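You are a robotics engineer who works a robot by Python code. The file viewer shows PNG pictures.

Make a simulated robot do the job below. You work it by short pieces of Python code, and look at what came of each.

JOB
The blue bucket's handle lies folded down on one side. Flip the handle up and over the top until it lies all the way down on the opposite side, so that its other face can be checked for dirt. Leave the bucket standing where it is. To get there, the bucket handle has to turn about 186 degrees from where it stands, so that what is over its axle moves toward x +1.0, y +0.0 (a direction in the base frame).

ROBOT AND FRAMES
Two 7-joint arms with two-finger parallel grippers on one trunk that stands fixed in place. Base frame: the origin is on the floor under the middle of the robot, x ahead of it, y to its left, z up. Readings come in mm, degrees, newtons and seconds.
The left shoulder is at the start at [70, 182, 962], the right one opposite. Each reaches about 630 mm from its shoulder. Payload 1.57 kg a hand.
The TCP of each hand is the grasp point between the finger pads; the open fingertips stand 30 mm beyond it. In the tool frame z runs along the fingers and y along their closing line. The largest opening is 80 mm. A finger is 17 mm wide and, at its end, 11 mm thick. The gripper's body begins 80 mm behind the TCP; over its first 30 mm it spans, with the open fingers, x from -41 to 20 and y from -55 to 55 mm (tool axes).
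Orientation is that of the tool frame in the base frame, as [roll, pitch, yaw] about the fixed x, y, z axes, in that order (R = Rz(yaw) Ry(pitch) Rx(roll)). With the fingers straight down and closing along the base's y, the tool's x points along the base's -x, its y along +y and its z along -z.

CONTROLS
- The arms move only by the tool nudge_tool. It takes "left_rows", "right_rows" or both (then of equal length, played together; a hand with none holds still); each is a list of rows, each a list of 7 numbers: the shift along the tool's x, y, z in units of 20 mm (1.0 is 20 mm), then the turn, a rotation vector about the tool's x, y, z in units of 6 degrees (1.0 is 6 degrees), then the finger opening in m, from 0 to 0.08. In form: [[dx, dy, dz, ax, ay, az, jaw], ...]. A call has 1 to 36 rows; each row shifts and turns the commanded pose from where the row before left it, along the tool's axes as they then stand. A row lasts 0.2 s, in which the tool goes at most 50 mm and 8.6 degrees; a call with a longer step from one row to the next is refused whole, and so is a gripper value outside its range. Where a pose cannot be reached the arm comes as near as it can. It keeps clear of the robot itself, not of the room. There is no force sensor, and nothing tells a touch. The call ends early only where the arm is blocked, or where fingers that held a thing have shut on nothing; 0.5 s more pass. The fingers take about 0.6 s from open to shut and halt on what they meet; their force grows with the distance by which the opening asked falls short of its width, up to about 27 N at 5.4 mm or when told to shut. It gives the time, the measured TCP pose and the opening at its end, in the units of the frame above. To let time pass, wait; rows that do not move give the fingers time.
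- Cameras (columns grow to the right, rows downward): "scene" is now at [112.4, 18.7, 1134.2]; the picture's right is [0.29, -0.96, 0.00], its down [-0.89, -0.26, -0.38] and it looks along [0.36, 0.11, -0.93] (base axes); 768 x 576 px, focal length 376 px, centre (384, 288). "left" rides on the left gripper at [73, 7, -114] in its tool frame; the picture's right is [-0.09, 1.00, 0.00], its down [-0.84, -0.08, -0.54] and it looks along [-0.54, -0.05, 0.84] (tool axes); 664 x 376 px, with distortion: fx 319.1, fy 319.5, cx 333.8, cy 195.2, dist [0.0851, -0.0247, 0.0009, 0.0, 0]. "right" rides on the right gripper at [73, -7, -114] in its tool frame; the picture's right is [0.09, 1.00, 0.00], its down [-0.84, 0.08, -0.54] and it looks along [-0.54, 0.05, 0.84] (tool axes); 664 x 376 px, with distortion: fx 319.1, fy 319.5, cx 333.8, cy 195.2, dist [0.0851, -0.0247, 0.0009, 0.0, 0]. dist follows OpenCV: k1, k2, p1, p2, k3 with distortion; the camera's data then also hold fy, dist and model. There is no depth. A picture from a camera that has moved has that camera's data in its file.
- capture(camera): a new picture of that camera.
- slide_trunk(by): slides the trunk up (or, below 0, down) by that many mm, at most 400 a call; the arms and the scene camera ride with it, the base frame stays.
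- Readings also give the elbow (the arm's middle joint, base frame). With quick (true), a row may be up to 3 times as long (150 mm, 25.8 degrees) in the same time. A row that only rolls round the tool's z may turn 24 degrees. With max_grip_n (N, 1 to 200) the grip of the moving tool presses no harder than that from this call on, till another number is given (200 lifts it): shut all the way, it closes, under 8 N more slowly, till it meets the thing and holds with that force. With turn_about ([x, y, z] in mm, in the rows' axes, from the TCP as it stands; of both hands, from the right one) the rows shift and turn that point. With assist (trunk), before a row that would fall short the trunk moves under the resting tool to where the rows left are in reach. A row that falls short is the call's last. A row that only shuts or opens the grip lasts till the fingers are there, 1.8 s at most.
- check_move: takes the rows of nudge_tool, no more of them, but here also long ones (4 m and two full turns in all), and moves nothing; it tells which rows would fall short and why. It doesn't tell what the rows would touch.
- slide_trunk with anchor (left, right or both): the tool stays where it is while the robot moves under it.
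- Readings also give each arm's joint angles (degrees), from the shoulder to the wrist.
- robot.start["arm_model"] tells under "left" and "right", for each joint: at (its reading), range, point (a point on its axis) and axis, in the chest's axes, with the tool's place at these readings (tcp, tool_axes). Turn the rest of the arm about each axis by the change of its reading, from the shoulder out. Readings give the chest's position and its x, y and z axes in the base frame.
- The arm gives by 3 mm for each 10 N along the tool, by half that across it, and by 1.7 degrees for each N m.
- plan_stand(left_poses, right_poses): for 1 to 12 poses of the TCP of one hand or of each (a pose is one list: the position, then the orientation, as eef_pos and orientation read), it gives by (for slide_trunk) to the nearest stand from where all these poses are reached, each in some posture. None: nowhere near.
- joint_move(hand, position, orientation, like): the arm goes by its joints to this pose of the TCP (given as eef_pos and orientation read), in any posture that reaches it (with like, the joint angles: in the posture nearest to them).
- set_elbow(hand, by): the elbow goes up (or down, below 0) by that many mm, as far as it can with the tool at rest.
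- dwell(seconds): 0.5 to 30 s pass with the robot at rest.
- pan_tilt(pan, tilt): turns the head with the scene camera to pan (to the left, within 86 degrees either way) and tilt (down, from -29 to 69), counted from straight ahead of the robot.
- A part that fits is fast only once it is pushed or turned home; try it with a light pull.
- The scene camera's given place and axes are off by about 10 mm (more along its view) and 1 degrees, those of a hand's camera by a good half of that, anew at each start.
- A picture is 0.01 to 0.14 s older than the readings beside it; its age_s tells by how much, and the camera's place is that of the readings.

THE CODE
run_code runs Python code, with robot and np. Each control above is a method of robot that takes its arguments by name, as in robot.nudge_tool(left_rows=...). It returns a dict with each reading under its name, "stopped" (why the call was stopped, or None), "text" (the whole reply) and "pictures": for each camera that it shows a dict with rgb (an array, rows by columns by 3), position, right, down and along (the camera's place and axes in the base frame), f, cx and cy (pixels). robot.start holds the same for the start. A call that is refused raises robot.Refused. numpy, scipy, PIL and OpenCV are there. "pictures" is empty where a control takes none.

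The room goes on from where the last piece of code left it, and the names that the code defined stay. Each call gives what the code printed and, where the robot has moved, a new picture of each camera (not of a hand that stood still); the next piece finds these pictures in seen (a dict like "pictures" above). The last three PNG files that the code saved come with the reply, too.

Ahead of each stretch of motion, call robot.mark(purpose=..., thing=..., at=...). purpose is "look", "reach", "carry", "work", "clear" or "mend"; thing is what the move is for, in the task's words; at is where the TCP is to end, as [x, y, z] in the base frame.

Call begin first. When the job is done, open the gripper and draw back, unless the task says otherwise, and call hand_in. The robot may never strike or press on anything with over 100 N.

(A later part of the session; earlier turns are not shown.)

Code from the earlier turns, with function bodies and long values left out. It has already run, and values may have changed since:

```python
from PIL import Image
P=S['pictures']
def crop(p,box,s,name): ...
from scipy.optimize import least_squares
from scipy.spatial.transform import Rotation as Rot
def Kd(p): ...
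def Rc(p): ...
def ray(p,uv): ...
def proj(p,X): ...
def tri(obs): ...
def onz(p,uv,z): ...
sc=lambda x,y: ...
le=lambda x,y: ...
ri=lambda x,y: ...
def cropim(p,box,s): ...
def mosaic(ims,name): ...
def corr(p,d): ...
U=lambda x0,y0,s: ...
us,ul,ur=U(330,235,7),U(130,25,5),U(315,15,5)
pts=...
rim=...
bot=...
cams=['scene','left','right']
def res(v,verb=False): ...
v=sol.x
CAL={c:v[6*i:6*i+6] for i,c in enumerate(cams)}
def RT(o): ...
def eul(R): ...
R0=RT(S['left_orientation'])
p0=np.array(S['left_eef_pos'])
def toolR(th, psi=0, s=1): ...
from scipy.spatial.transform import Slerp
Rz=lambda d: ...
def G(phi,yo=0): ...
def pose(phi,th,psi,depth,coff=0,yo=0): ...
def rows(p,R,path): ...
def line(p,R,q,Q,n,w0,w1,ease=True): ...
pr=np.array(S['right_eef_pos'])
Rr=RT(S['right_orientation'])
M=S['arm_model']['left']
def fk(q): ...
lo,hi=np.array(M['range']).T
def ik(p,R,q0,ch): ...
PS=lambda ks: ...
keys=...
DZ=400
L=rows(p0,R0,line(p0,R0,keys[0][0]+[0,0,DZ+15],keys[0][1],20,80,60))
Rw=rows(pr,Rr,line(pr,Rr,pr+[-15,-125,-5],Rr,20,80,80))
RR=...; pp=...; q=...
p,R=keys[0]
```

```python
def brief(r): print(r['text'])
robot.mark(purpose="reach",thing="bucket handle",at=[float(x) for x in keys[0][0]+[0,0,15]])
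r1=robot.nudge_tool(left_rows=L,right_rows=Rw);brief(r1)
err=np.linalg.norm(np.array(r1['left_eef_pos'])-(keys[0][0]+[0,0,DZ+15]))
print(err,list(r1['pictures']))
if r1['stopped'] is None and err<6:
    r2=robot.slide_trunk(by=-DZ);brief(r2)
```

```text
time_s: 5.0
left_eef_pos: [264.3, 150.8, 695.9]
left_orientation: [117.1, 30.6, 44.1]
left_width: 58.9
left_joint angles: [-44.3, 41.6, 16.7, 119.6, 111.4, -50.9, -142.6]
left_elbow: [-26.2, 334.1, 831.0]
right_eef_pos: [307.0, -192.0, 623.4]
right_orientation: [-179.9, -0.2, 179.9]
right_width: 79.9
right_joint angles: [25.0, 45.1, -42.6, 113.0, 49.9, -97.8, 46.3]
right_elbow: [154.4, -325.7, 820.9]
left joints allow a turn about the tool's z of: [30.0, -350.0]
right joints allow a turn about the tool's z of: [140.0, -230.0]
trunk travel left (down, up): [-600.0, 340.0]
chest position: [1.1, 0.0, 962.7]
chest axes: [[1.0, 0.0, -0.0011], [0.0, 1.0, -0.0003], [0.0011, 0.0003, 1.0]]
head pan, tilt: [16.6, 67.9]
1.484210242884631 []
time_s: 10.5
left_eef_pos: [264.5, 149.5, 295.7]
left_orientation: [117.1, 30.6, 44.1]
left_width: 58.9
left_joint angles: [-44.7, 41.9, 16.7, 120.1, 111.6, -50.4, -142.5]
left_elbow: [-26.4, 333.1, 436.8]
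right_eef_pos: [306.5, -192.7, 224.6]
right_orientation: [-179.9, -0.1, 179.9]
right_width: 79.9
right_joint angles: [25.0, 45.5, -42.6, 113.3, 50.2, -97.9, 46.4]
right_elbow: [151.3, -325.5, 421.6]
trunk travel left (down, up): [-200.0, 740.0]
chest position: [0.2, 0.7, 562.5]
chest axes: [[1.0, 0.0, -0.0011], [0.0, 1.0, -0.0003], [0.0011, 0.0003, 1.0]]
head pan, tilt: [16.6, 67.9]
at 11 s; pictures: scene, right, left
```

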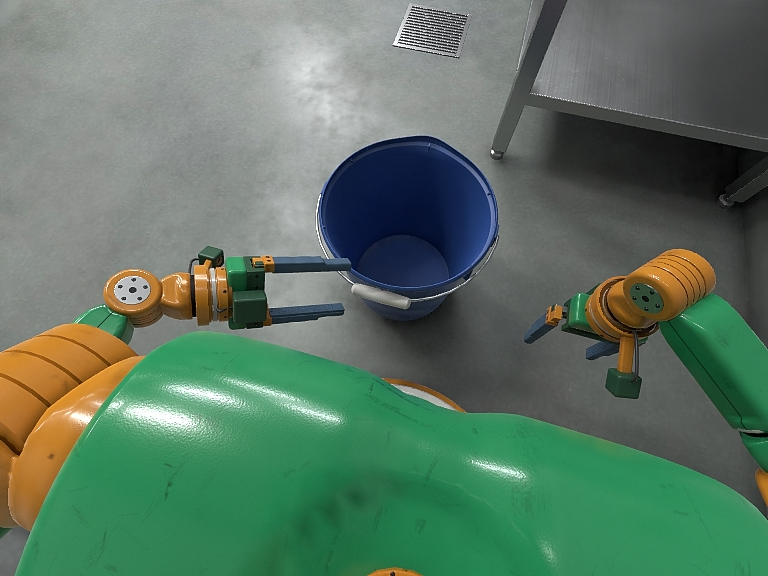

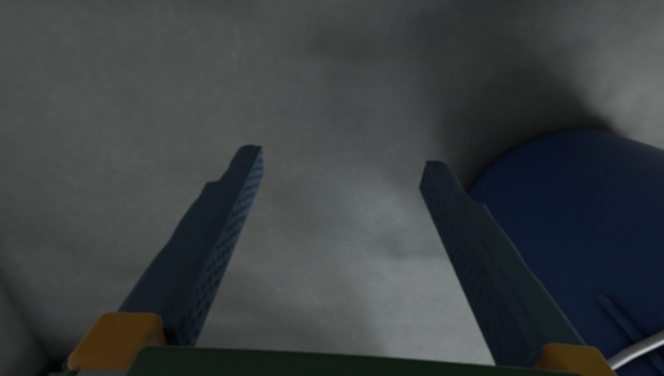

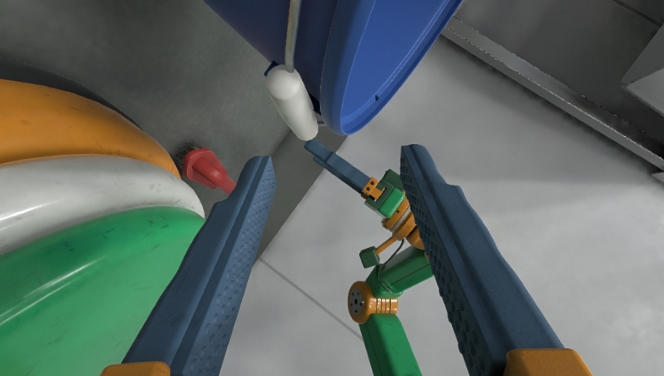

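```python
P2={k:dict(v) for k,v in seen.items()}
crop(P2['scene'],(300,125,515,330),5,'a.png')
crop(P2['left'],(230,0,450,200),6,'b.png')
mosaic([cropim(P2['scene'],(385,0,480,70),8)],'c.png')
C2={c:corr(P2[c],CAL[c]) for c in cams}
for c in('scene','left'):
    print(c,proj(C2[c],[[293.1,43.3,241.8],[294.2,129.3,241.8]]).round(1),proj(P2[c],[[293.1,43.3,241.8],[294.2,129.3,241.8]]).round(1))
p2=np.array(r2['left_eef_pos']);R2=RT(r2['left_orientation'])
print(R2.T@(P2['left']['position']-p2),R2.T@Rc(P2['left']))
```

```text
scene [[407.9 302.9]
 [351.1 287.2]] [[403.9 300. ]
 [345.9 283.1]]
left [[308.6 128.8]
 [283.9  77.2]] [[309.1 130.5]
 [285.5  82.7]]
[  71.91355152    6.16153766 -117.0236154 ] [[-9.44655435e-02 -8.36443970e-01 -5.39849744e-01]
 [ 9.95528121e-01 -7.94501248e-02 -5.11022327e-02]
 [-1.46975147e-04 -5.42263002e-01  8.40208793e-01]]
at 11 s; pictures: a.png, b.png, c.png
```

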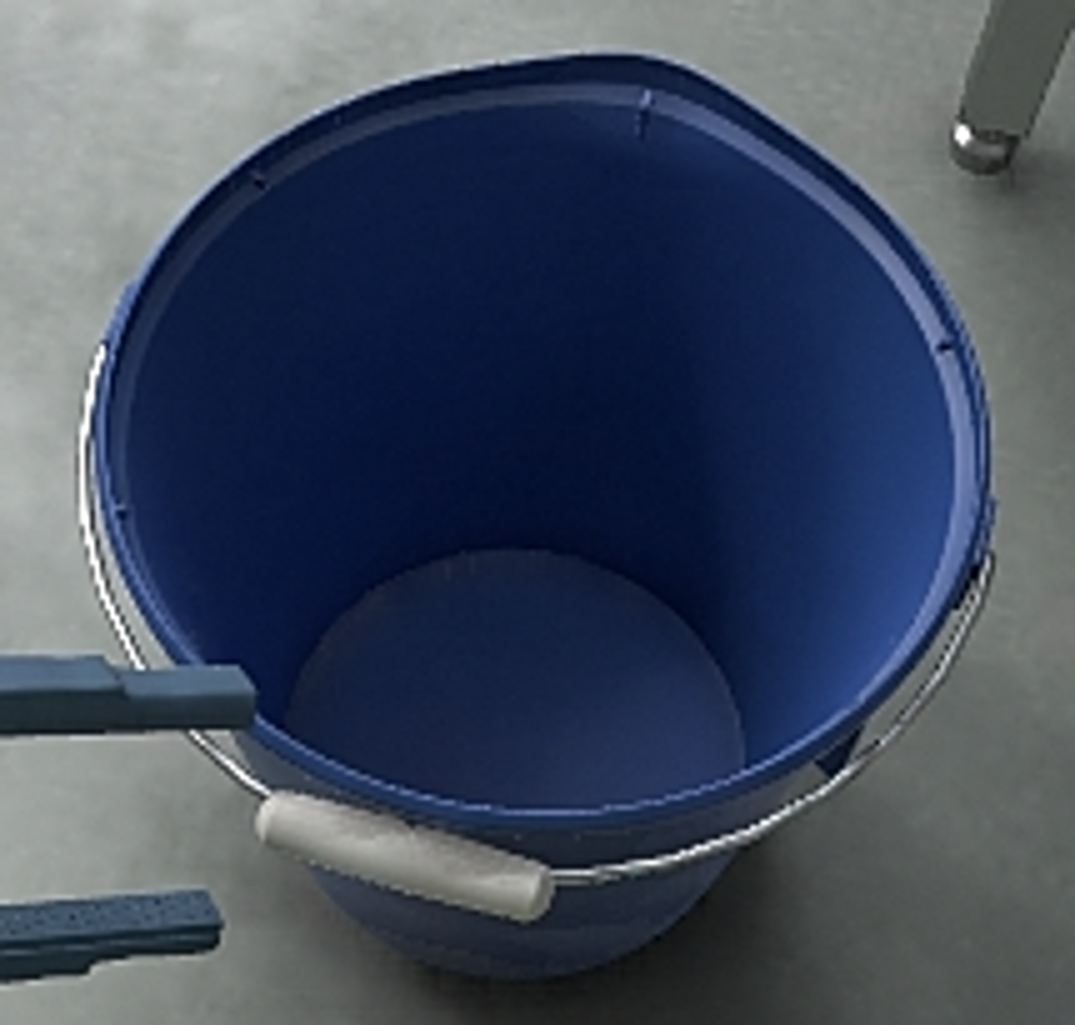

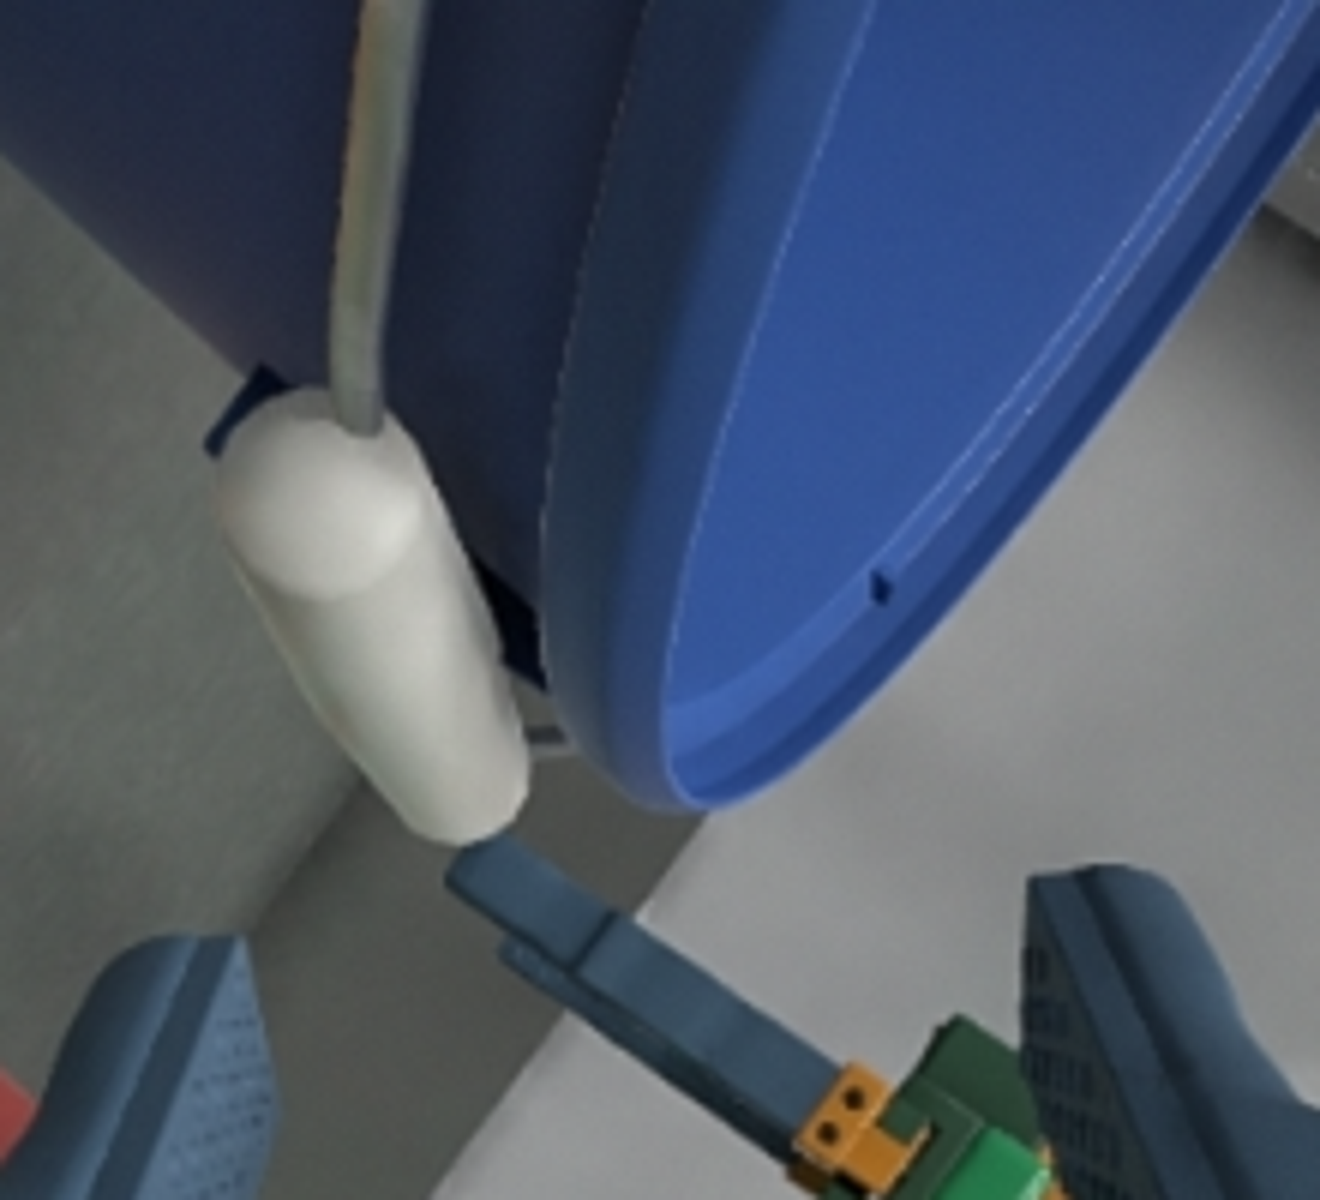

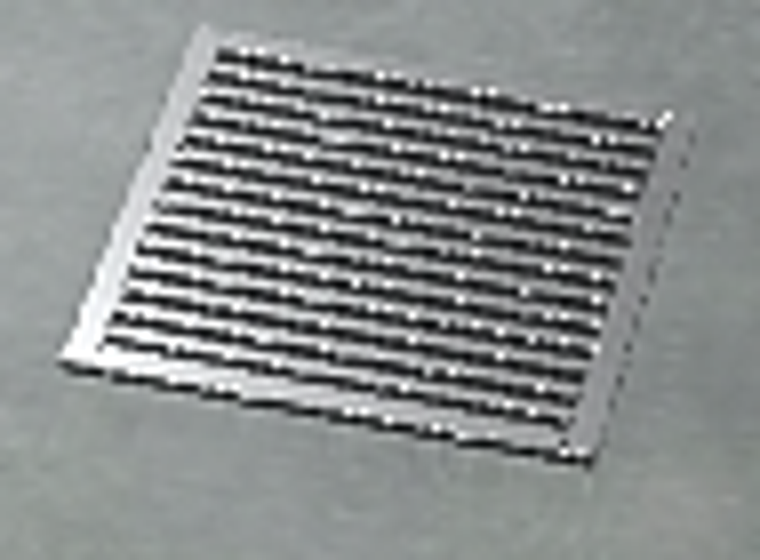

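```python
us2,ul2,ds2=U(300,125,5),U(230,0,6),U(385,0,8)
V={'scene':P['scene'],'left':P['left'],'right':P['right'],'scene2':P2['scene'],'left2':P2['left']}
pts['gR'].update(left=ul(285,128),right=ur(512,108),scene2=us2(538,892),left2=ul2(462,780))
pts['gL'].update(left=ul(597,118),right=ur(812,132),scene2=us2(268,820),left2=ul2(320,492))
pts['mF']['scene2']=us2(647,98);pts['mFL']['scene2']=us2(260,181);pts['mFR'].update(scene2=us2(945,345),left2=ul2(880,585))
pts['mNL']={'scene2':us2(122,512),'scene':us(130,525)}
for n,a in dict(dNL=(57,360),dNR=(594,457),dFL=(200,24),dFR=(698,115)).items(): pts[n]['scene2']=ds2(*a)
pts['pL']={'left':ul(1016,603),'scene':us(118,354),'scene2':us2(102,349)}
pts['pR']={'right':ur(93,568),'scene2':us2(991,556)}
rim['scene2']=[us2(*a) for a in [(160,236),(240,162),(330,108),(98,470),(150,640),(990,450),(960,340),(880,222),(930,665),(800,768),(600,826)]]
rim['left2']=[ul2(*a) for a in [(1260,205),(1100,430),(920,650),(800,765)]]
names=list(pts)
X0=[tri([(corr(V[c],CAL[c.rstrip('2')]),uv) for c,uv in pts[n].items()])[0] for n in names]
tipobs=[('left',p0,R0,80.1,[(247.5,157.3),(255.3,186.2),(424.2,144.2),(422,174.8)]),('left2',p2,R2,58.9,[(270,155.3),(276.5,184.5),(401.2,145.8),(399.8,176.2)])]
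def res(v,verb=False):
    cal={c:v[6*i:6*i+6] for i,c in enumerate(cams)}
    ex=dict(zip(V,v[-21:-6].reshape(5,3)))
    C={c:corr(V[c],cal[c.rstrip('2')]+np.r_[ex[c],0,0,0]) for c in V}
    r=list(v[-21:-6]/1.3)
    for i,c in enumerate(cams):
        s=1 if c=='scene' else .55
        r+=list(v[6*i:6*i+3]/(np.array([6,6,11])*s))+list(v[6*i+3:6*i+6]/(.7*s))
    X=dict(zip(names,v[18:18+3*len(names)].reshape(-1,3)))
    cx,cy,zr,Rr_,Rb,g=v[-6:]
    for n in names:
        es=[]
        for c,uv in pts[n].items():
            e=proj(C[c],X[n])[0]-uv; r+=list(e/(1. if n[0]=='g' else .5));es.append(e.round(1).tolist())
        if verb: print(n,X[n].round(1),es)
        if n[0]=='d': r.append((X[n][2]-3)/1.5)
    zm=np.mean([X[n][2] for n in names if n[0]=='m'])
    r+=[(X[n][2]-zm)/.5 for n in names if n[0]=='m']+[(X['gR'][2]-X['gL'][2])/.5,(X['pR'][2]-X['pL'][2])/.3]
    for c,p,R,w,uv in tipobs:
        T=np.array([[8.5,-w/2-g,30],[-8.5,-w/2-g,30],[8.5,w/2+g,30],[-8.5,w/2+g,30]])
        e=proj(C[c],p+T@R.T)-uv;r+=list(e.ravel()/3)
        if verb: print('tips',e.round(1).tolist())
    for c in rim:
        e=[np.hypot(*(onz(C[c],uv,zr)[:2]-[cx,cy]))-Rr_ for uv in rim[c]]; r+=list(np.array(e)/2.5)
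        if verb: print(c,np.round(e,1))
    for c in bot: r+=[(np.hypot(*(onz(C[c],uv,6)[:2]-[cx,cy]))-Rb)/2 for uv in bot[c]]
    if verb: return C,X
    return np.array(r)
sol=least_squares(res,np.r_[v[:18],np.ravel(X0),np.zeros(15),438,84,262,138,100,1],loss='soft_l1');vv=sol.x
CC,X=res(vv,True);print(vv[:18].reshape(3,6).round(2),vv[-21:].round(1))
CAL={c:vv[6*i:6*i+6] for i,c in enumerate(cams)}
print('spout',[onz(CC['scene2'],us2(*a),vv[-4]).round() for a in[(450,76),(540,60),(600,52),(650,55),(700,74),(760,120)]])
```

```text
dNL [1148.1  301.8    2.7] [[0.3, 0.1], [-0.3, 0.2], [0.4, 0.2], [-0.2, 0.1]]
dNR [1147.2   99.2    3. ] [[-0.3, -0.6], [-0.4, 0.2], [0.2, -0.0], [0.1, 0.4]]
dFL [1348.   299.     3.4] [[0.4, -0.1], [0.5, 0.2], [-0.2, -0.4], [-0.1, 0.1]]
dFR [1346.7  100.6    2.9] [[-0.3, 0.1], [-0.1, -0.3], [-0.7, 0.1], [-0.2, -0.4]]
gR [292.3  39.4 232.7] [[-0.8, -0.7], [4.4, 2.8], [-1.0, 0.8], [0.4, 0.7], [-1.5, 2.9]]
gL [293.1 126.  232.6] [[0.0, -1.0], [3.8, 1.0], [-1.0, 1.8], [-0.5, 0.0], [-0.4, 10.0]]
mF [572.9  76.3 257.4] [[-0.2, -0.1], [-0.1, -0.0], [-0.1, 0.5], [-0.0, 0.4]]
mN [302.1  79.4 257.3] [[-0.0, 0.5], [0.1, -0.4]]
mFL [505.6 194.2 257.2] [[0.1, -0.0], [-0.5, 0.3], [0.3, -0.6], [-0.2, -0.4]]
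mFR [498.  -40.5 257.6] [[-0.2, -1.3], [-0.1, -0.9], [0.5, 1.3], [70.7, -87.8]]
mNL [371.  195.9 257.3] [[-0.2, -0.3], [0.4, 0.4]]
pL [435.6 225.7 252. ] [[-0.1, -0.5], [-0.8, 0.1], [0.3, -3.0]]
pR [430.2 -66.9 252.1] [[-0.3, 0.3], [-0.4, 0.3]]
tips [[-1.8, -0.7], [-2.1, -0.6], [2.4, -1.3], [2.0, -1.3]]
tips [[6.6, -0.6], [5.4, -3.6], [-1.7, -0.7], [-1.1, -4.0]]
scene [ 2.   3.2 -1.1 -1.  -0.7  2.6  2.  -0.  -1.7 -4.4]
left [ 0.7  0.2  0.1  2.   1.2 -0.5 -1.2 -0.5  1.   1.8  2.6 -0.6  0. ]
right [ 0.2  0.1  0.3  0.5 -0.2  0.5 -2.1 -1.9 -0.3 -0.9  1.4 -0.5]
scene2 [ 1.  -0.3  0.4 -1.9  1.1 -0.2 -3.1 -5.   3.4  1.  -0.7]
left2 [  4.6   0.4  -8.4 -11.9]
[[ 1.840e+00 -2.250e+00 -2.847e+01 -2.000e-02 -4.700e-01  8.000e-01]
 [-2.690e+00 -7.200e-01 -3.360e+00  7.000e-02  1.400e-01 -5.000e-01]
 [-6.810e+00 -2.140e+00 -7.100e+00  3.600e-01 -1.500e-01 -1.200e-01]] [ 9.000e-01 -4.000e-01 -0.000e+00 -7.000e-01 -0.000e+00  2.600e+00
 -5.000e-01 -3.000e-01 -2.000e-01 -7.000e-01  3.000e-01 -1.000e-01
  3.000e-01 -1.000e-01 -1.670e+01  4.350e+02  7.880e+01  2.646e+02
  1.400e+02  1.021e+02  4.800e+00]
spout [array([559., 142., 265.]), array([574., 115., 265.]), array([582.,  96., 265.]), array([586.,  79., 265.]), array([582.,  61., 265.]), array([568.,  37., 265.])]
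at 11 s; pictures: none, as the robot has not moved
```

```python
del pts['mFR']['left2']
X0=[tri([(corr(V[c],v[6*cams.index(c.rstrip('2')):][:6]),uv) for c,uv in pts[n].items()])[0] for n in names]
sol=least_squares(res,np.r_[v[:18],np.ravel(X0),np.zeros(15),438,84,262,138,100,1],loss='soft_l1');vv=sol.x
np.set_printoptions(suppress=True)
CC,X=res(vv,True);print(vv[:18].reshape(3,6).round(2),vv[-21:].round(1))
CAL={c:vv[6*i:6*i+6] for i,c in enumerate(cams)}
print('spout',[onz(CC['scene2'],us2(*a),vv[-4]).round() for a in[(450,76),(540,60),(600,52),(650,55),(700,74),(760,120)]])
print('mNR',onz(CC['left2'],ul2(880,585),X['mF'][2]))
```

```text
dNL [1145.9  302.9    2.7] [[0.3, 0.2], [-0.1, 0.2], [0.3, 0.1], [-0.1, 0.1]]
dNR [1145.8  102.1    3. ] [[-0.4, -0.5], [-0.3, 0.2], [0.2, -0.0], [0.1, 0.4]]
dFL [1344.7  300.7    3.3] [[0.4, 0.0], [0.7, 0.1], [-0.2, -0.4], [-0.1, -0.0]]
dFR [1344.1  103.8    2.9] [[-0.4, 0.1], [-0.1, -0.5], [-0.6, 0.1], [-0.1, -0.4]]
gR [294.3  41.4 238. ] [[-0.9, -0.4], [1.1, 0.9], [-0.2, -0.6], [0.5, 1.0], [0.5, 0.4]]
gL [295.3 125.5 238.1] [[0.5, -0.7], [0.8, -0.5], [-0.7, 0.6], [-0.0, 0.2], [-0.2, 0.1]]
mF [574.7  78.9 256. ] [[-0.4, 0.0], [-0.1, 0.3], [-0.2, 0.2], [-0.1, 0.6]]
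mN [306.6  82.  256. ] [[0.0, 0.1], [-0.0, -0.1]]
mFL [507.6 195.5 255.9] [[0.1, 0.1], [-0.2, 0.5], [0.1, -0.9], [-0.2, -0.3]]
mFR [503.1 -36.4 256.1] [[0.3, -0.0], [0.1, 0.1], [0.3, 0.3]]
mNL [374.6 197.  255.9] [[-0.2, -0.2], [0.5, 0.3]]
pL [437.6 226.  252. ] [[-0.1, -0.4], [-0.7, 0.2], [0.3, -3.0]]
pR [433.3 -63.1 252. ] [[-0.3, 0.3], [-0.3, 0.2]]
tips [[-1.0, -1.4], [-0.9, 0.7], [-0.6, -1.1], [-1.1, 0.9]]
tips [[1.3, -1.8], [1.4, 0.2], [1.1, -2.2], [1.3, -0.2]]
scene [ 2.1  3.3 -0.8 -0.4  0.   3.4  2.8  0.7 -1.  -4. ]
left [-0.9 -1.2 -1.   1.2  1.1 -0.4 -1.1 -0.6  0.6  1.1  1.6 -2.3 -1.7]
right [ 0.3  0.2  0.4  0.7  0.1  1.  -1.6 -1.5 -0.  -0.6  1.6 -0.3]
scene2 [ 0.8 -0.6 -0.  -1.7  1.4 -0.2 -3.2 -5.2  3.4  1.1 -0.4]
left2 [-0.4  2.5  0.3 -1.9]
[[  0.28  -5.69 -19.87  -0.03  -0.42   0.68]
 [ -1.87  -3.46   9.84  -0.15   0.13  -0.68]
 [ -2.74  -0.25  -0.81   0.38  -0.23  -0.25]] [  0.5   0.4   0.3  -0.9   0.7   0.1  -0.3  -0.   -0.   -0.4  -0.6  -0.5
   0.5  -1.6   0.1 438.   81.  264.3 138.4 101.5   0.9]
spout [array([560., 144., 264.]), array([574., 117., 264.]), array([583.,  98., 264.]), array([586.,  81., 264.]), array([583.,  63., 264.]), array([569.,  40., 264.])]
mNR [363.78597673 -16.59441554 256.01602113]
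at 11 s; pictures: none, as the robot has not moved
```

```python
def fitc(c,uvs,cen,z0):
    f=lambda v:[np.hypot(*(onz(c,uv,v[1])[:2]-cen))-v[0] for uv in uvs]
    s=least_squares(f,[138,z0]);return s.x.round(1),s.fun.round(1)
low=[ul2(*a) for a in[(650,0),(600,180),(565,350),(545,520),(545,650),(570,745),(620,795)]]
top=[ul2(*a) for a in[(875,0),(790,230),(715,450),(675,620),(662,720),(680,800),(800,765),(920,650),(1100,430),(1260,205)]]
for cen in([440.5,80.3],[439,80.7],[438,81]):
    print(cen,fitc(CC['left2'],low,cen,252),fitc(CC['left2'],top,cen,264))
g0=(X['gL']+X['gR'])/2;u=X['gL']-X['gR'];u/=np.linalg.norm(u)
for a in[(218,500),(250,590),(320,720),(410,825),(430,470),(490,610),(528,740)]:
    o,d=ray(CC['left2'],ul2(*a));n=np.cross(d,u);n/=np.linalg.norm(n);print(a,round((o-g0)@n,1),end='; ')
print('\nwire',[onz(CC['scene2'],us2(*a),z).round() for a,z in[((640,868),239),((750,830),240),((850,768),242),((940,670),245),((235,770),239),((125,645),242),((85,500),245)]])
```

```text
[440.5, 80.3] (array([141.6, 252.9]), array([ 0.6,  0.9,  0.4, -0.6, -1.3, -1.4,  1.3])) (array([137.1, 264.5]), array([-0.4, -0.5,  0.1, -0.2,  0.1,  0.3,  0.2,  1.1,  1.6, -2.4]))
[439, 80.7] (array([140.2, 253. ]), array([ 0.7,  0.9,  0.4, -0.7, -1.4, -1.4,  1.4])) (array([135.9, 264.7]), array([-0.1, -0.4,  0.2, -0.2, -0. ,  0.1, -0. ,  0.9,  1.7, -2.1]))
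[438, 81] (array([139.3, 253. ]), array([ 0.7,  1. ,  0.4, -0.7, -1.4, -1.4,  1.4])) (array([135.2, 264.8]), array([ 0. , -0.3,  0.2, -0.3, -0.1, -0. , -0.2,  0.8,  1.7, -1.9]))
(218, 500) -7.2; (250, 590) -9.0; (320, 720) -10.4; (410, 825) -8.7; (430, 470) 9.1; (490, 610) 10.0; (528, 740) 9.2; 
wire [array([311.,  16., 239.]), array([331., -13., 240.]), array([357., -37., 242.]), array([395., -56., 245.]), array([308., 140., 239.]), array([337., 185., 242.]), array([381., 213., 245.])]
at 11 s; pictures: none, as the robot has not moved
```

```python
from scipy.interpolate import PchipInterpolator
AX=np.array([439.,80.7,249.]);RH=144.6;YAW=-0.9;PH0=-4.4;YO=22
print(G(PH0))
def fingerpts(w,sgn):
    return np.array([[x,sgn*(w/2+y),z] for x in np.linspace(-8.5,8.5,9) for y in(0,4,8,11) for z in np.linspace(-40,30,36)])
def dbucket(Q,cen=(440,80.5)):
    d=Q[:,:2]-cen;rr=np.hypot(*d.T);z=Q[:,2]
    ang=np.degrees(np.arctan2(d[:,1],d[:,0]));sp=8*np.clip(1-np.abs(ang)/20,0,1)
    def box(r0,r1,z0,z1): return np.hypot(np.maximum(np.maximum(r0-rr,rr-r1),0),np.maximum(np.maximum(z0-z,z-z1),0))
    return np.minimum(np.minimum(box(128,141.2+sp*.6,252,261),box(134,138.5+sp,255,264.7)),box(120,135,190,255)).min()
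def dgrip(Q,phi):
    g=G(phi);u=Rz(YAW)[:,1];d=Q-g;t=np.clip(d@u,-42,42)
    return np.linalg.norm(d-np.outer(t,u),axis=1).min()-10
def clear(p,R,w,phi):
    o=[]
    for s in(-1,1):
        Q=p+fingerpts(w,s)@R.T;o+=[round(dbucket(Q),1),round(dgrip(Q,phi),1)]
    return o
pi_,Ri=pose(PH0,46,52,7,13,YO)
pm,_=pose(PH0,46,52,-42,10,YO)
sl=Slerp([0,1],Rot.from_matrix([R2,Ri]))
ins=[((1-t)**2*p2+2*t*(1-t)*pm+t*t*pi_,sl(t).as_matrix(),59) for t in(.12,.3,.5,.68,.83,.94,1)]
for p,R,w in ins: print(p.round(1),clear(p,R,w,PH0))
# phi, th, psi, depth, w
tab=np.array([[PH0,46,52,7,59],[10,44,52,7,59],[18,43,52,9,56],[30,42,51,18,46],[45,39,48,24,36],[60,36,43,25,30],[90,33,26,24,28],[112,32,14,23,28]])
F=PchipInterpolator(tab[:,0],tab[:,1:])
for f in(PH0,0,4,7,10,13,16,20,25,30,45,60):
    th,psi,d,w=F(f);p,R=pose(f,th,psi,d,w/2-9.5,YO);print(f,p.round(1),clear(p,R,w,f))
path=ins+[(*pose(f,*F(f)[:3],F(f)[3]/2-9.5,YO),F(f)[3]) for f in(PH0,10,20,30,45,60,75,90,100,112)]+[(*pose(f,32,12,d,0,YO),20) for f,d in((130,20),(150,16),(168,10),(180,0))]
print(robot.check_move(left_rows=rows(p2,R2,path))['text'])
```

```text
[294.8439584   82.96458406 237.90642853]
[266.3 151.8 291. ] [np.float64(40.7), np.float64(23.9), np.float64(33.2), np.float64(50.3)]
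[270.  152.4 283.9] [np.float64(38.5), np.float64(18.8), np.float64(25.2), np.float64(43.8)]
[275.3 149.2 276.1] [np.float64(35.5), np.float64(12.4), np.float64(16.6), np.float64(37.2)]
[281.2 142.8 269.2] [np.float64(31.5), np.float64(7.8), np.float64(10.9), np.float64(33.1)]
[286.9 134.9 263.5] [np.float64(24.4), np.float64(6.9), np.float64(9.9), np.float64(32.1)]
[291.6 127.6 259.4] [np.float64(18.6), np.float64(6.7), np.float64(9.8), np.float64(32.3)]
[294.3 123.1 257.1] [np.float64(15.3), np.float64(6.5), np.float64(10.0), np.float64(32.5)]
-4.4 [299.2 123.  262.1] [np.float64(10.5), np.float64(-0.5), np.float64(16.7), np.float64(39.5)]
0 [299.  123.  273.2] [np.float64(11.1), np.float64(-0.5), np.float64(25.7), np.float64(39.5)]
4 [299.6 123.  283.2] [np.float64(8.4), np.float64(-0.5), np.float64(34.1), np.float64(39.5)]
7 [300.5 123.  290.7] [np.float64(4.1), np.float64(-0.5), np.float64(40.4), np.float64(39.5)]
10 [301.8 123.  298.2] [np.float64(3.1), np.float64(-0.5), np.float64(47.1), np.float64(39.5)]
13 [303.4 122.7 305.2] [np.float64(4.7), np.float64(-0.5), np.float64(53.4), np.float64(38.9)]
16 [305.3 121.9 311.6] [np.float64(7.9), np.float64(-0.5), np.float64(59.1), np.float64(37.5)]
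20 [308.5 120.5 319.6] [np.float64(12.0), np.float64(-0.5), np.float64(66.4), np.float64(35.3)]
25 [313.4 117.1 328. ] [np.float64(20.2), np.float64(-0.5), np.float64(74.1), np.float64(30.9)]
30 [319.3 113.9 335.9] [np.float64(29.8), np.float64(-0.5), np.float64(81.8), np.float64(26.5)]
45 [341.3 108.7 359.7] [np.float64(63.0), np.float64(-0.5), np.float64(107.1), np.float64(16.5)]
60 [369.4 107.2 380.4] [np.float64(96.5), np.float64(-0.5), np.float64(135.1), np.float64(10.5)]
every row is in reach
at 11 s; pictures: scene
```

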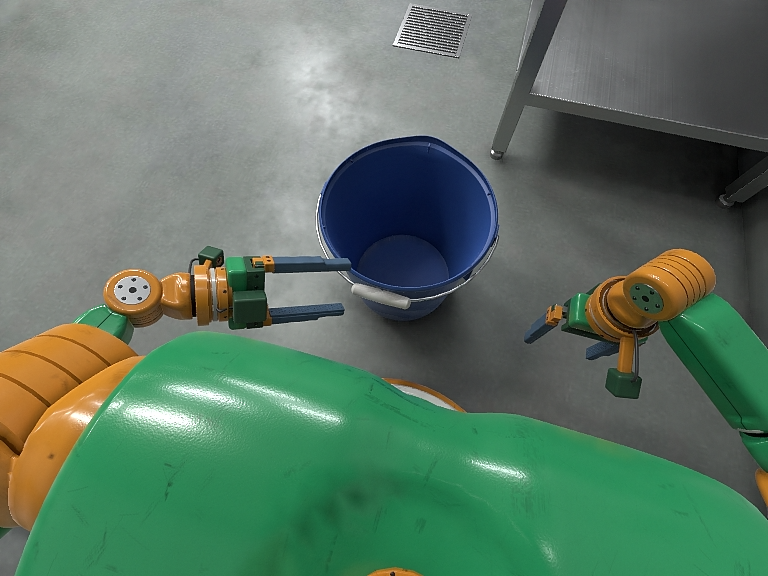

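```python
robot.mark(purpose="reach",thing="bucket handle",at=[float(x) for x in pi_])
ins=[(p,R,60) for p,R,w in ins]
r3=robot.nudge_tool(left_rows=rows(p2,R2,ins));print(r3['text'][:260],pi_,eul(Ri))
```

```text
time_s: 12.3
left_eef_pos: [293.6, 124.0, 257.7]
left_orientation: [120.6, 33.1, 46.4]
left_width: 58.9
left_joint angles: [-28.0, 41.0, -0.5, 110.7, 102.6, -46.5, -135.6]
left_elbow: [13.0, 324.0, 407.7]
right_eef_pos: [306.4, -192.6, 224.1]
right_orientation [294.31889858 123.10203034 257.09435707] [120.73306556  33.18870559  46.46382803]
at 12 s; pictures: scene, left
```

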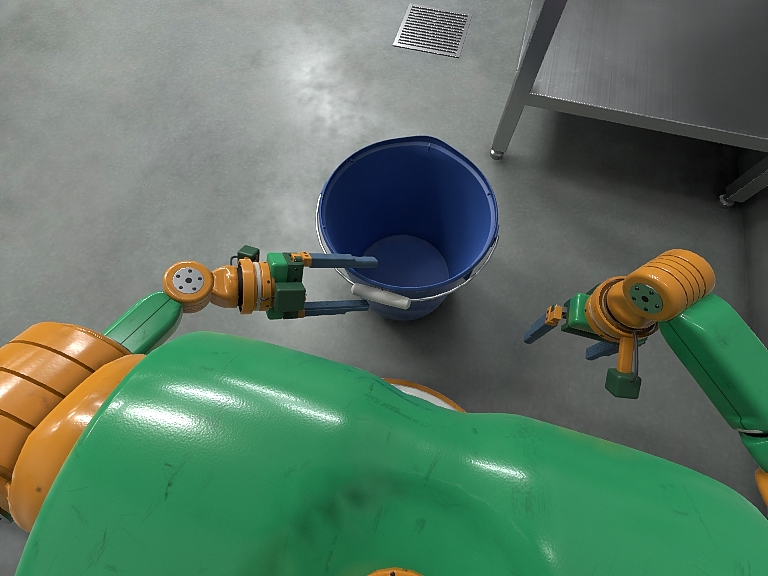

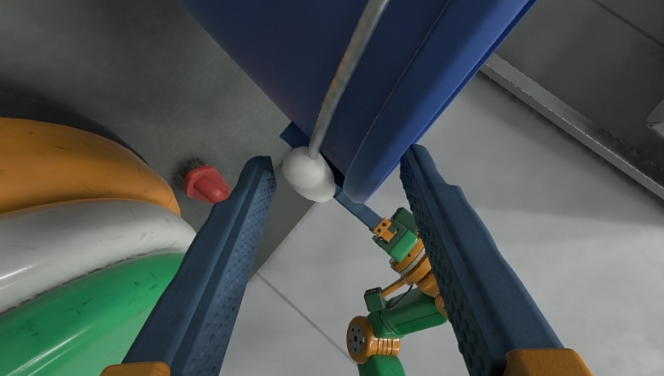

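```python
P3={k:dict(v) for k,v in seen.items()}
p3=np.array(r3['left_eef_pos']);R3=RT(r3['left_orientation'])
c3=corr(P3['left'],CAL['left'])
print(R3.T@(P3['left']['position']-p3))
T=np.array([[8.5,-30.4,30],[-8.5,-30.4,30],[8.5,30.4,30],[-8.5,30.4,30]])
print(proj(c3,[X['gL'],G(PH0,YO),X['gR']]).round(1),proj(c3,p3+T@R3.T).round(1))
crop(P3['left'],(240,110,380,230),8,'a.png')
```

```text
[  73.71046105    7.75592119 -114.81495381]
[[300.3 168. ]
 [307.3 175.1]
 [320.5 189.4]] [[268.6 155.8]
 [275.3 187. ]
 [400.5 146.5]
 [399.2 178.9]]
at 12 s; pictures: a.png
```

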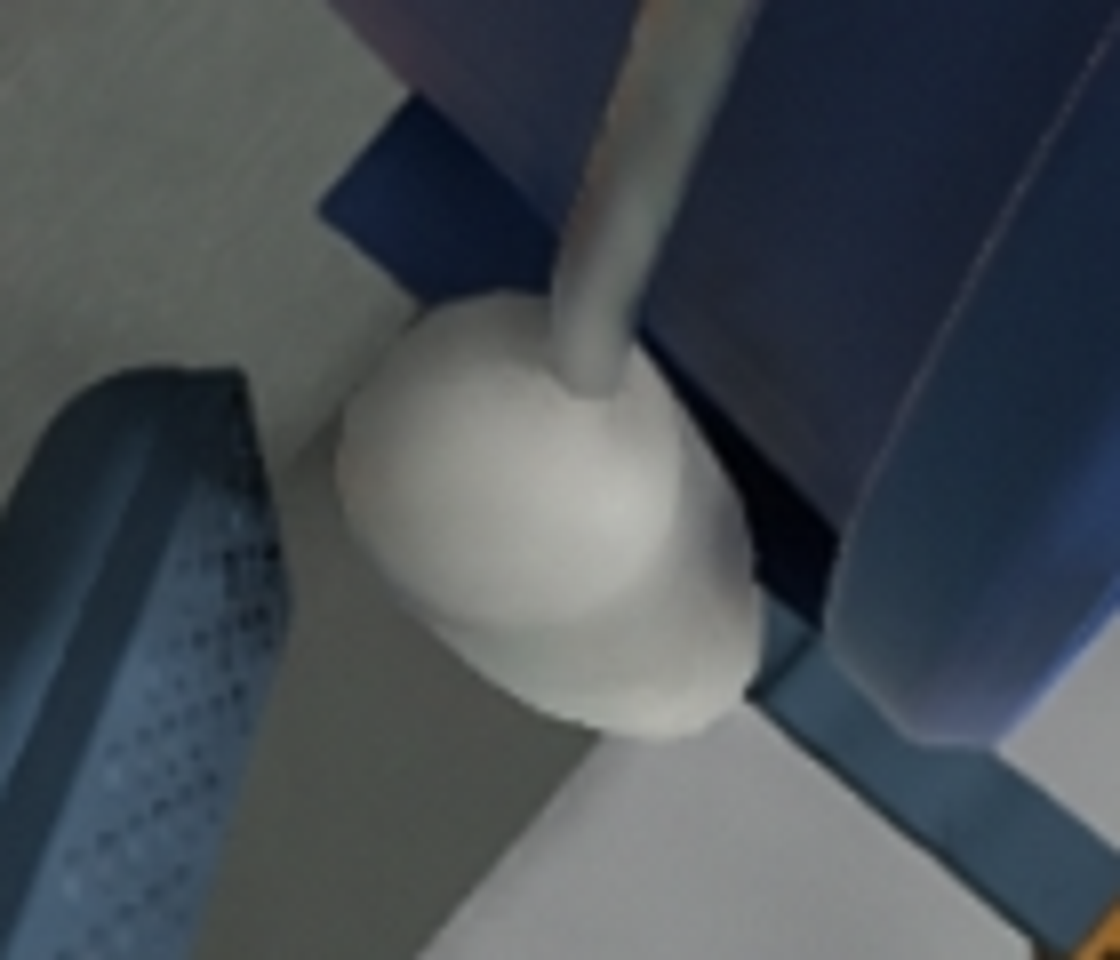

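```python
tab=np.array([[PH0,46,52,7,59],[8,43,52,6,59],[13,43,52,6,59],[20,42,52,10,55],[30,42,51,18,46],[45,39,48,24,36],[60,36,43,25,30],[90,33,26,24,28],[112,32,14,23,28]])
F=PchipInterpolator(tab[:,0],tab[:,1:])
def cage(f):
    th,psi,d,w=F(f);return (*pose(f,th,psi,d,w/2-9.5,YO),float(w))
path=[cage(f) for f in(PH0,-2,1,4.5,8,12,16,21,27,33,39,43,45)]
robot.mark(purpose="work",thing="bucket handle",at=[float(x) for x in path[-1][0]])
r4=robot.nudge_tool(left_rows=rows(p3,R3,path));print(r4['stopped'],r4['text'][:220],path[-1][0],eul(path[-1][1]))
```

```text
None time_s: 15.4
left_eef_pos: [342.1, 110.1, 359.0]
left_orientation: [129.9, 35.2, 54.5]
left_width: 36.8
left_joint angles: [-5.0, 59.0, -6.7, 128.4, 87.6, -48.1, -81.9]
left_elbow: [78.2, 367.9, 444.8]
right_eef_pos: [30 [341.25922356 108.69756833 359.71693677] [129.56717732  35.27714322  54.14910336]
at 15 s; pictures: scene, left
```

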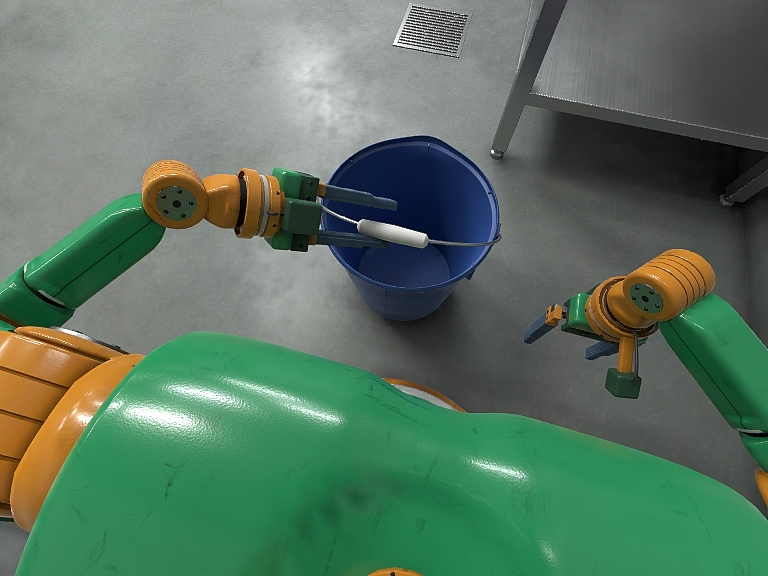

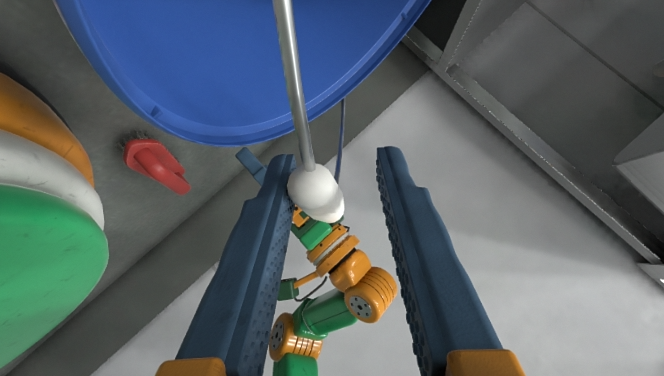

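```python
P4={k:dict(v) for k,v in seen.items()}
p4=np.array(r4['left_eef_pos']);R4=RT(r4['left_orientation'])
c4=corr(P4['left'],CAL['left']);s4=corr(P4['scene'],CAL['scene'])
print(R4.T@(P4['left']['position']-p4),P4['scene']['position'],P2['scene']['position'],P4['scene']['along'],P2['scene']['along'])
print(proj(c4,[G(45,42.5),G(45,-41.5)]).round(1),proj(s4,[G(45,42.5),G(45,-41.5)]).round(1))
crop(P4['left'],(260,130,400,250),8,'a.png')
crop(P4['scene'],(300,125,515,330),5,'b.png')
```

```text
[  72.11284198    6.73049585 -113.60888366] [111.3  18.  734. ] [110.9  18.1 734.6] [ 0.3598  0.1073 -0.9268] [ 0.3603  0.1073 -0.9267]
[[310.7 188.6]
 [328.6 213.5]] [[355.4 224.1]
 [420.7 241.1]]
at 15 s; pictures: a.png, b.png
```

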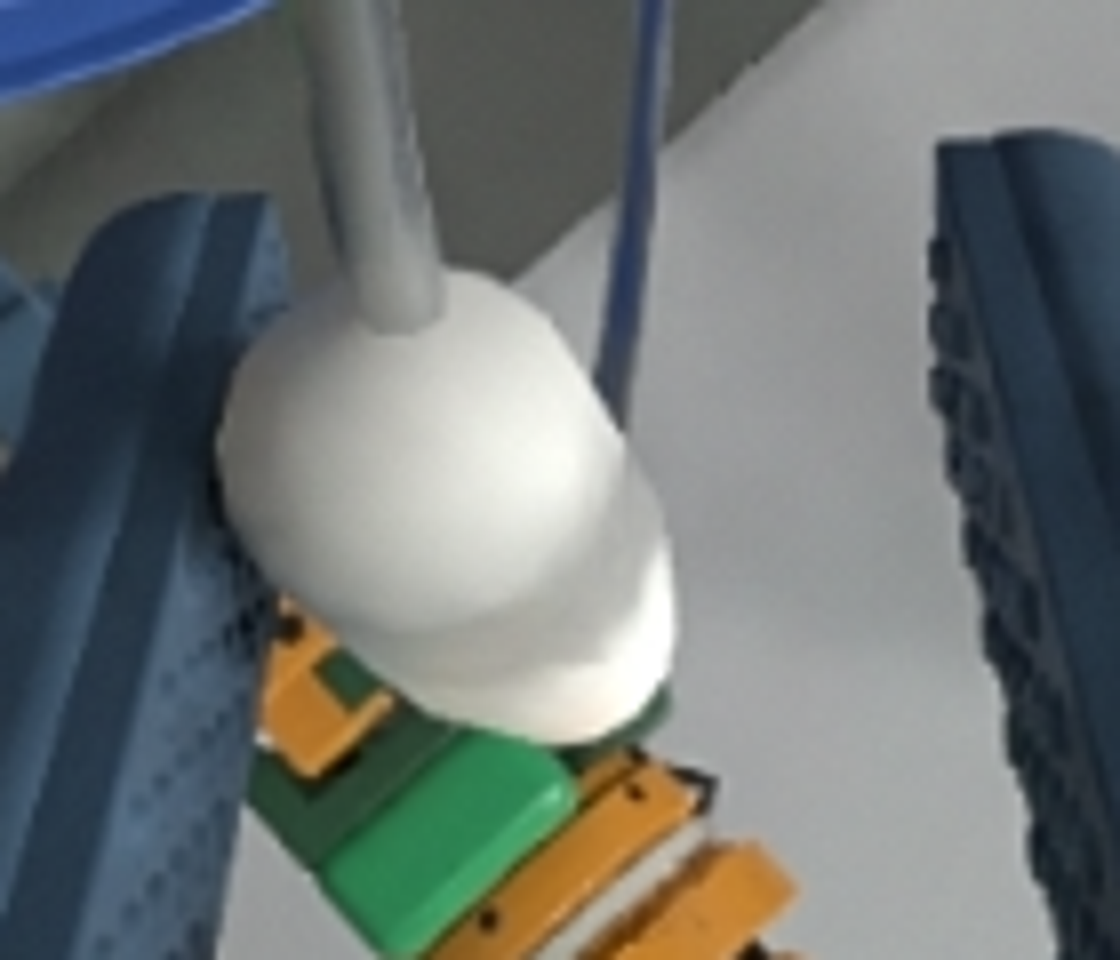

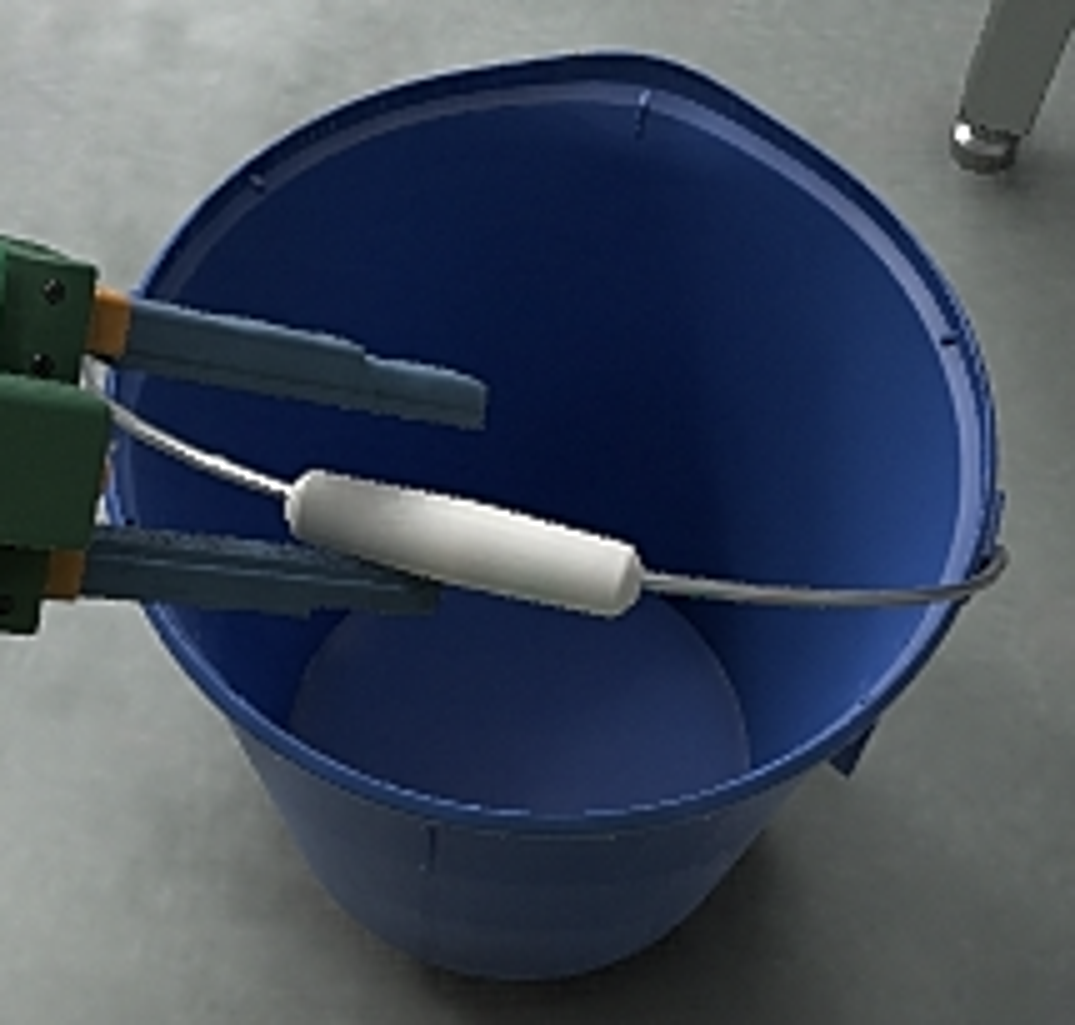

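```python
ul4=U(260,130,8)
old=dict(mF=(647,98),mFL=(260,181),mFR=(945,345),mNL=(122,512),pR=(991,556))
new=dict(mF=(645,96),mFL=(257,181),mFR=(949,341),mNL=(129,521),pR=(1002,553))
for n in old: print(n,onz(C2s:=corr(P2['scene'],CAL['scene']),us2(*old[n]),256).round(1),onz(s4,us2(*new[n]),256).round(1))
print(tri([(s4,us2(297,503)),(c4,ul4(410,450))]),G(45,42.5).round(1))
print(tri([(s4,us2(631,579)),(c4,ul4(565,635))]),G(45,-41.5).round(1))
a=np.asarray(cropim(P3['scene'],(300,125,515,330),5)).astype(float);b=np.asarray(cropim(P4['scene'],(300,125,515,330),5)).astype(float)
Image.fromarray(np.clip(128+3*(b-a),0,255).astype(np.uint8)).save('a.png')
```

```text
mF [575.1  78.4 256. ] [575.1  79.1 256. ]
mFL [506.4 194.1 256. ] [505.6 194.7 256. ]
mFR [502.8 -36.3 256. ] [504.1 -37.3 256. ]
mNL [373.7 195.8 256. ] [371.1 192.3 256. ]
pR [430.6 -63.3 256. ] [432.2 -66.3 256. ]
(array([338.2, 120.6, 349.6]), [array([-0.,  0.]), array([ 0.1, -0. ])]) [337.4 124.8 351.2]
(array([339.3,  35.3, 349.3]), [array([-0.2,  0.5]), array([ 0.9, -0.2])]) [336.1  40.8 351.2]
at 15 s; pictures: a.png
```

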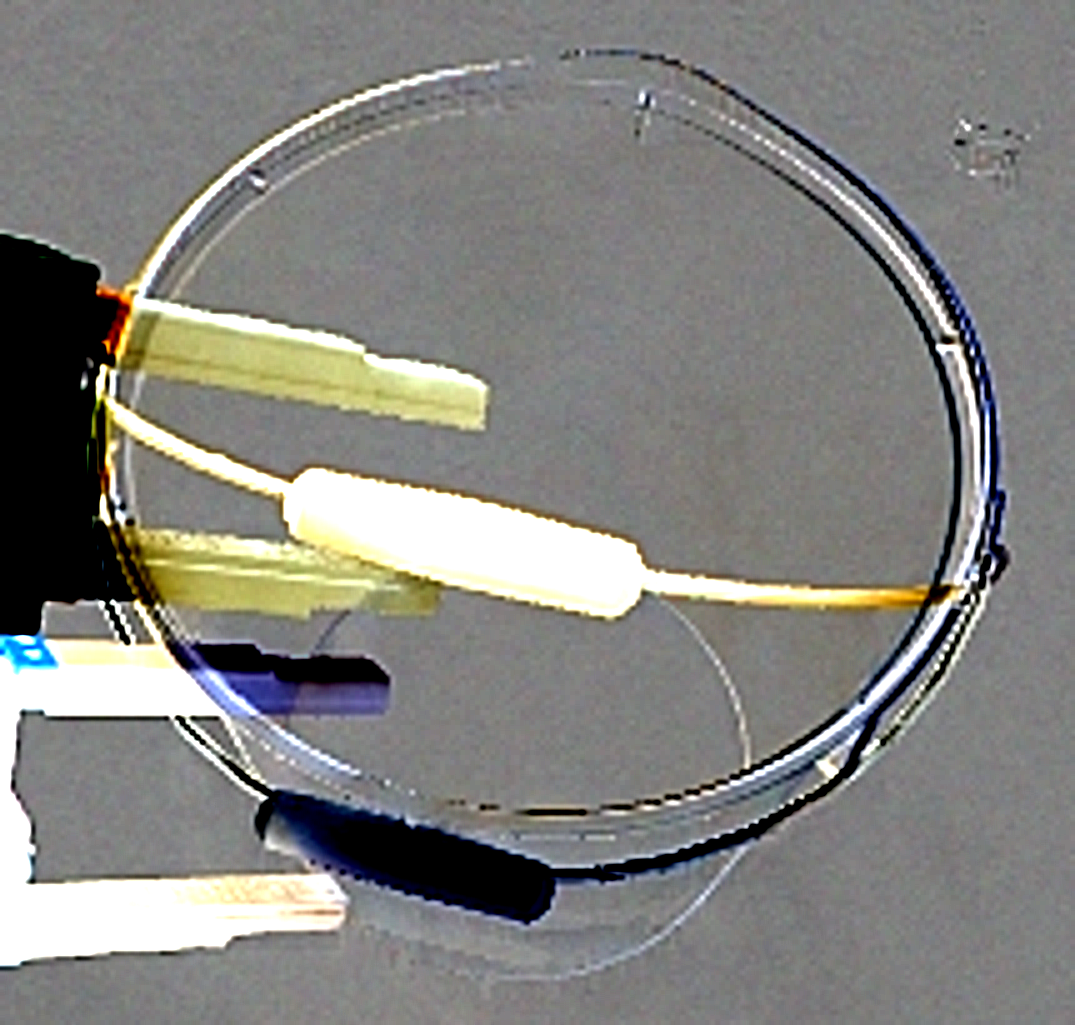

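```python
AX=np.array([438.5,78.2,246.]);RH=143.8;YAW=0.3
tab=np.array([[46,39,48,22,36.5,28],[60,36,43,23,31,27],[90,32,26,24,28,24],[110,31,14,24,28,23]])
F=PchipInterpolator(tab[:,0],tab[:,1:])
def cage(f):
    th,psi,d,w,yo=F(f);return (*pose(f,th,psi,d,w/2-9.5,yo),float(w))
print(cage(46)[0],p4)
path=[cage(f) for f in(49,54,60,67,74,81,88,95,101,106,109,110)]
rw=rows(p4,R4,path);print(max(np.linalg.norm(x[3:6])*6 for x in rw))
robot.mark(purpose="work",thing="bucket handle",at=[float(x) for x in path[-1][0]])
r5=robot.nudge_tool(left_rows=rw);print(r5['stopped'],r5['text'][:220],path[-1][0],eul(path[-1][1]))
```

```text
[341.86295985 111.63962894 359.1077139 ] [342.1 110.1 359. ]
4.341852764630745
None time_s: 18.1
left_eef_pos: [489.1, 102.0, 389.1]
left_orientation: [148.1, 11.9, 83.0]
left_width: 30.3
left_joint angles: [59.2, 29.0, -44.4, 96.3, 49.9, -87.6, -47.6]
left_elbow: [249.6, 272.6, 474.9]
right_eef_pos: [3 [488.41260072 102.91321071 388.43570482] [148.23192464  11.96812771  82.98249982]
at 18 s; pictures: scene, left
```

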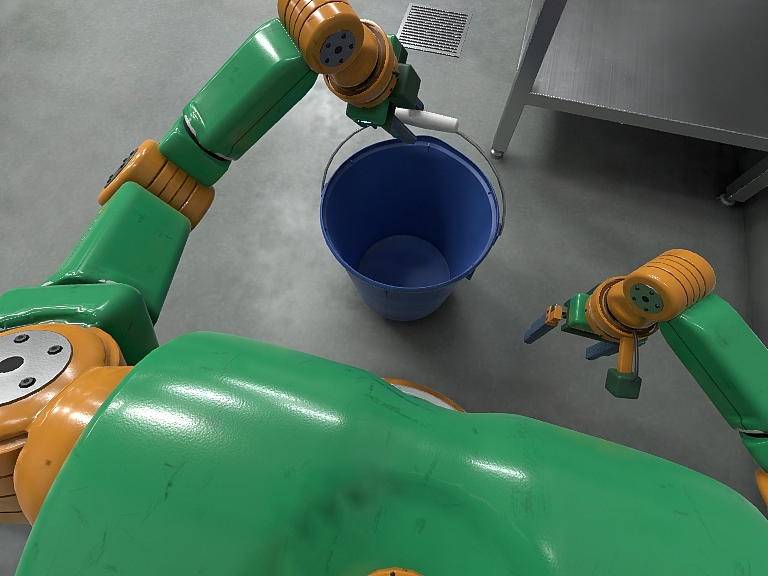

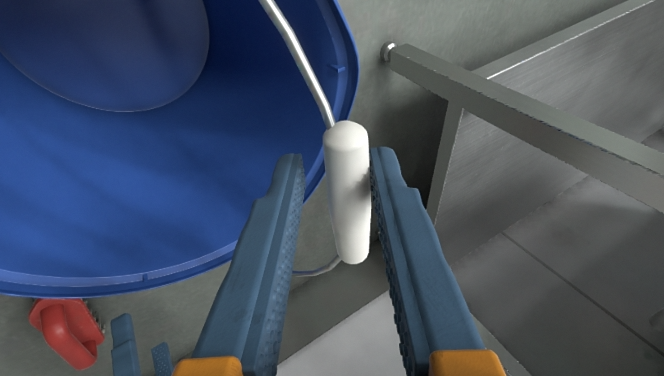

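```python
P5={k:dict(v) for k,v in seen.items()}
p5=np.array(r5['left_eef_pos']);R5=RT(r5['left_orientation'])
c5=corr(P5['left'],CAL['left']);s5=corr(P5['scene'],CAL['scene'])
print(R5.T@(P5['left']['position']-p5))
for f in(112,115,118): print(f,proj(c5,[G(f,42),G(f,-42)]).round(1).tolist(),proj(s5,[G(f,42),G(f,-42)]).round(1).tolist())
crop(P5['left'],(270,110,430,280),6,'a.png')
crop(P5['scene'],(300,85,515,330),5,'b.png')
```

```text
[  71.29893827    6.56969538 -114.72497768]
112 [[327.7, 145.0], [341.8, 263.8]] [[392.2, 116.3], [454.8, 129.1]]
115 [[339.0, 134.2], [349.0, 254.0]] [[393.6, 114.3], [455.5, 126.9]]
118 [[348.7, 123.7], [355.3, 244.3]] [[394.9, 112.7], [456.1, 125.1]]
at 18 s; pictures: a.png, b.png
```

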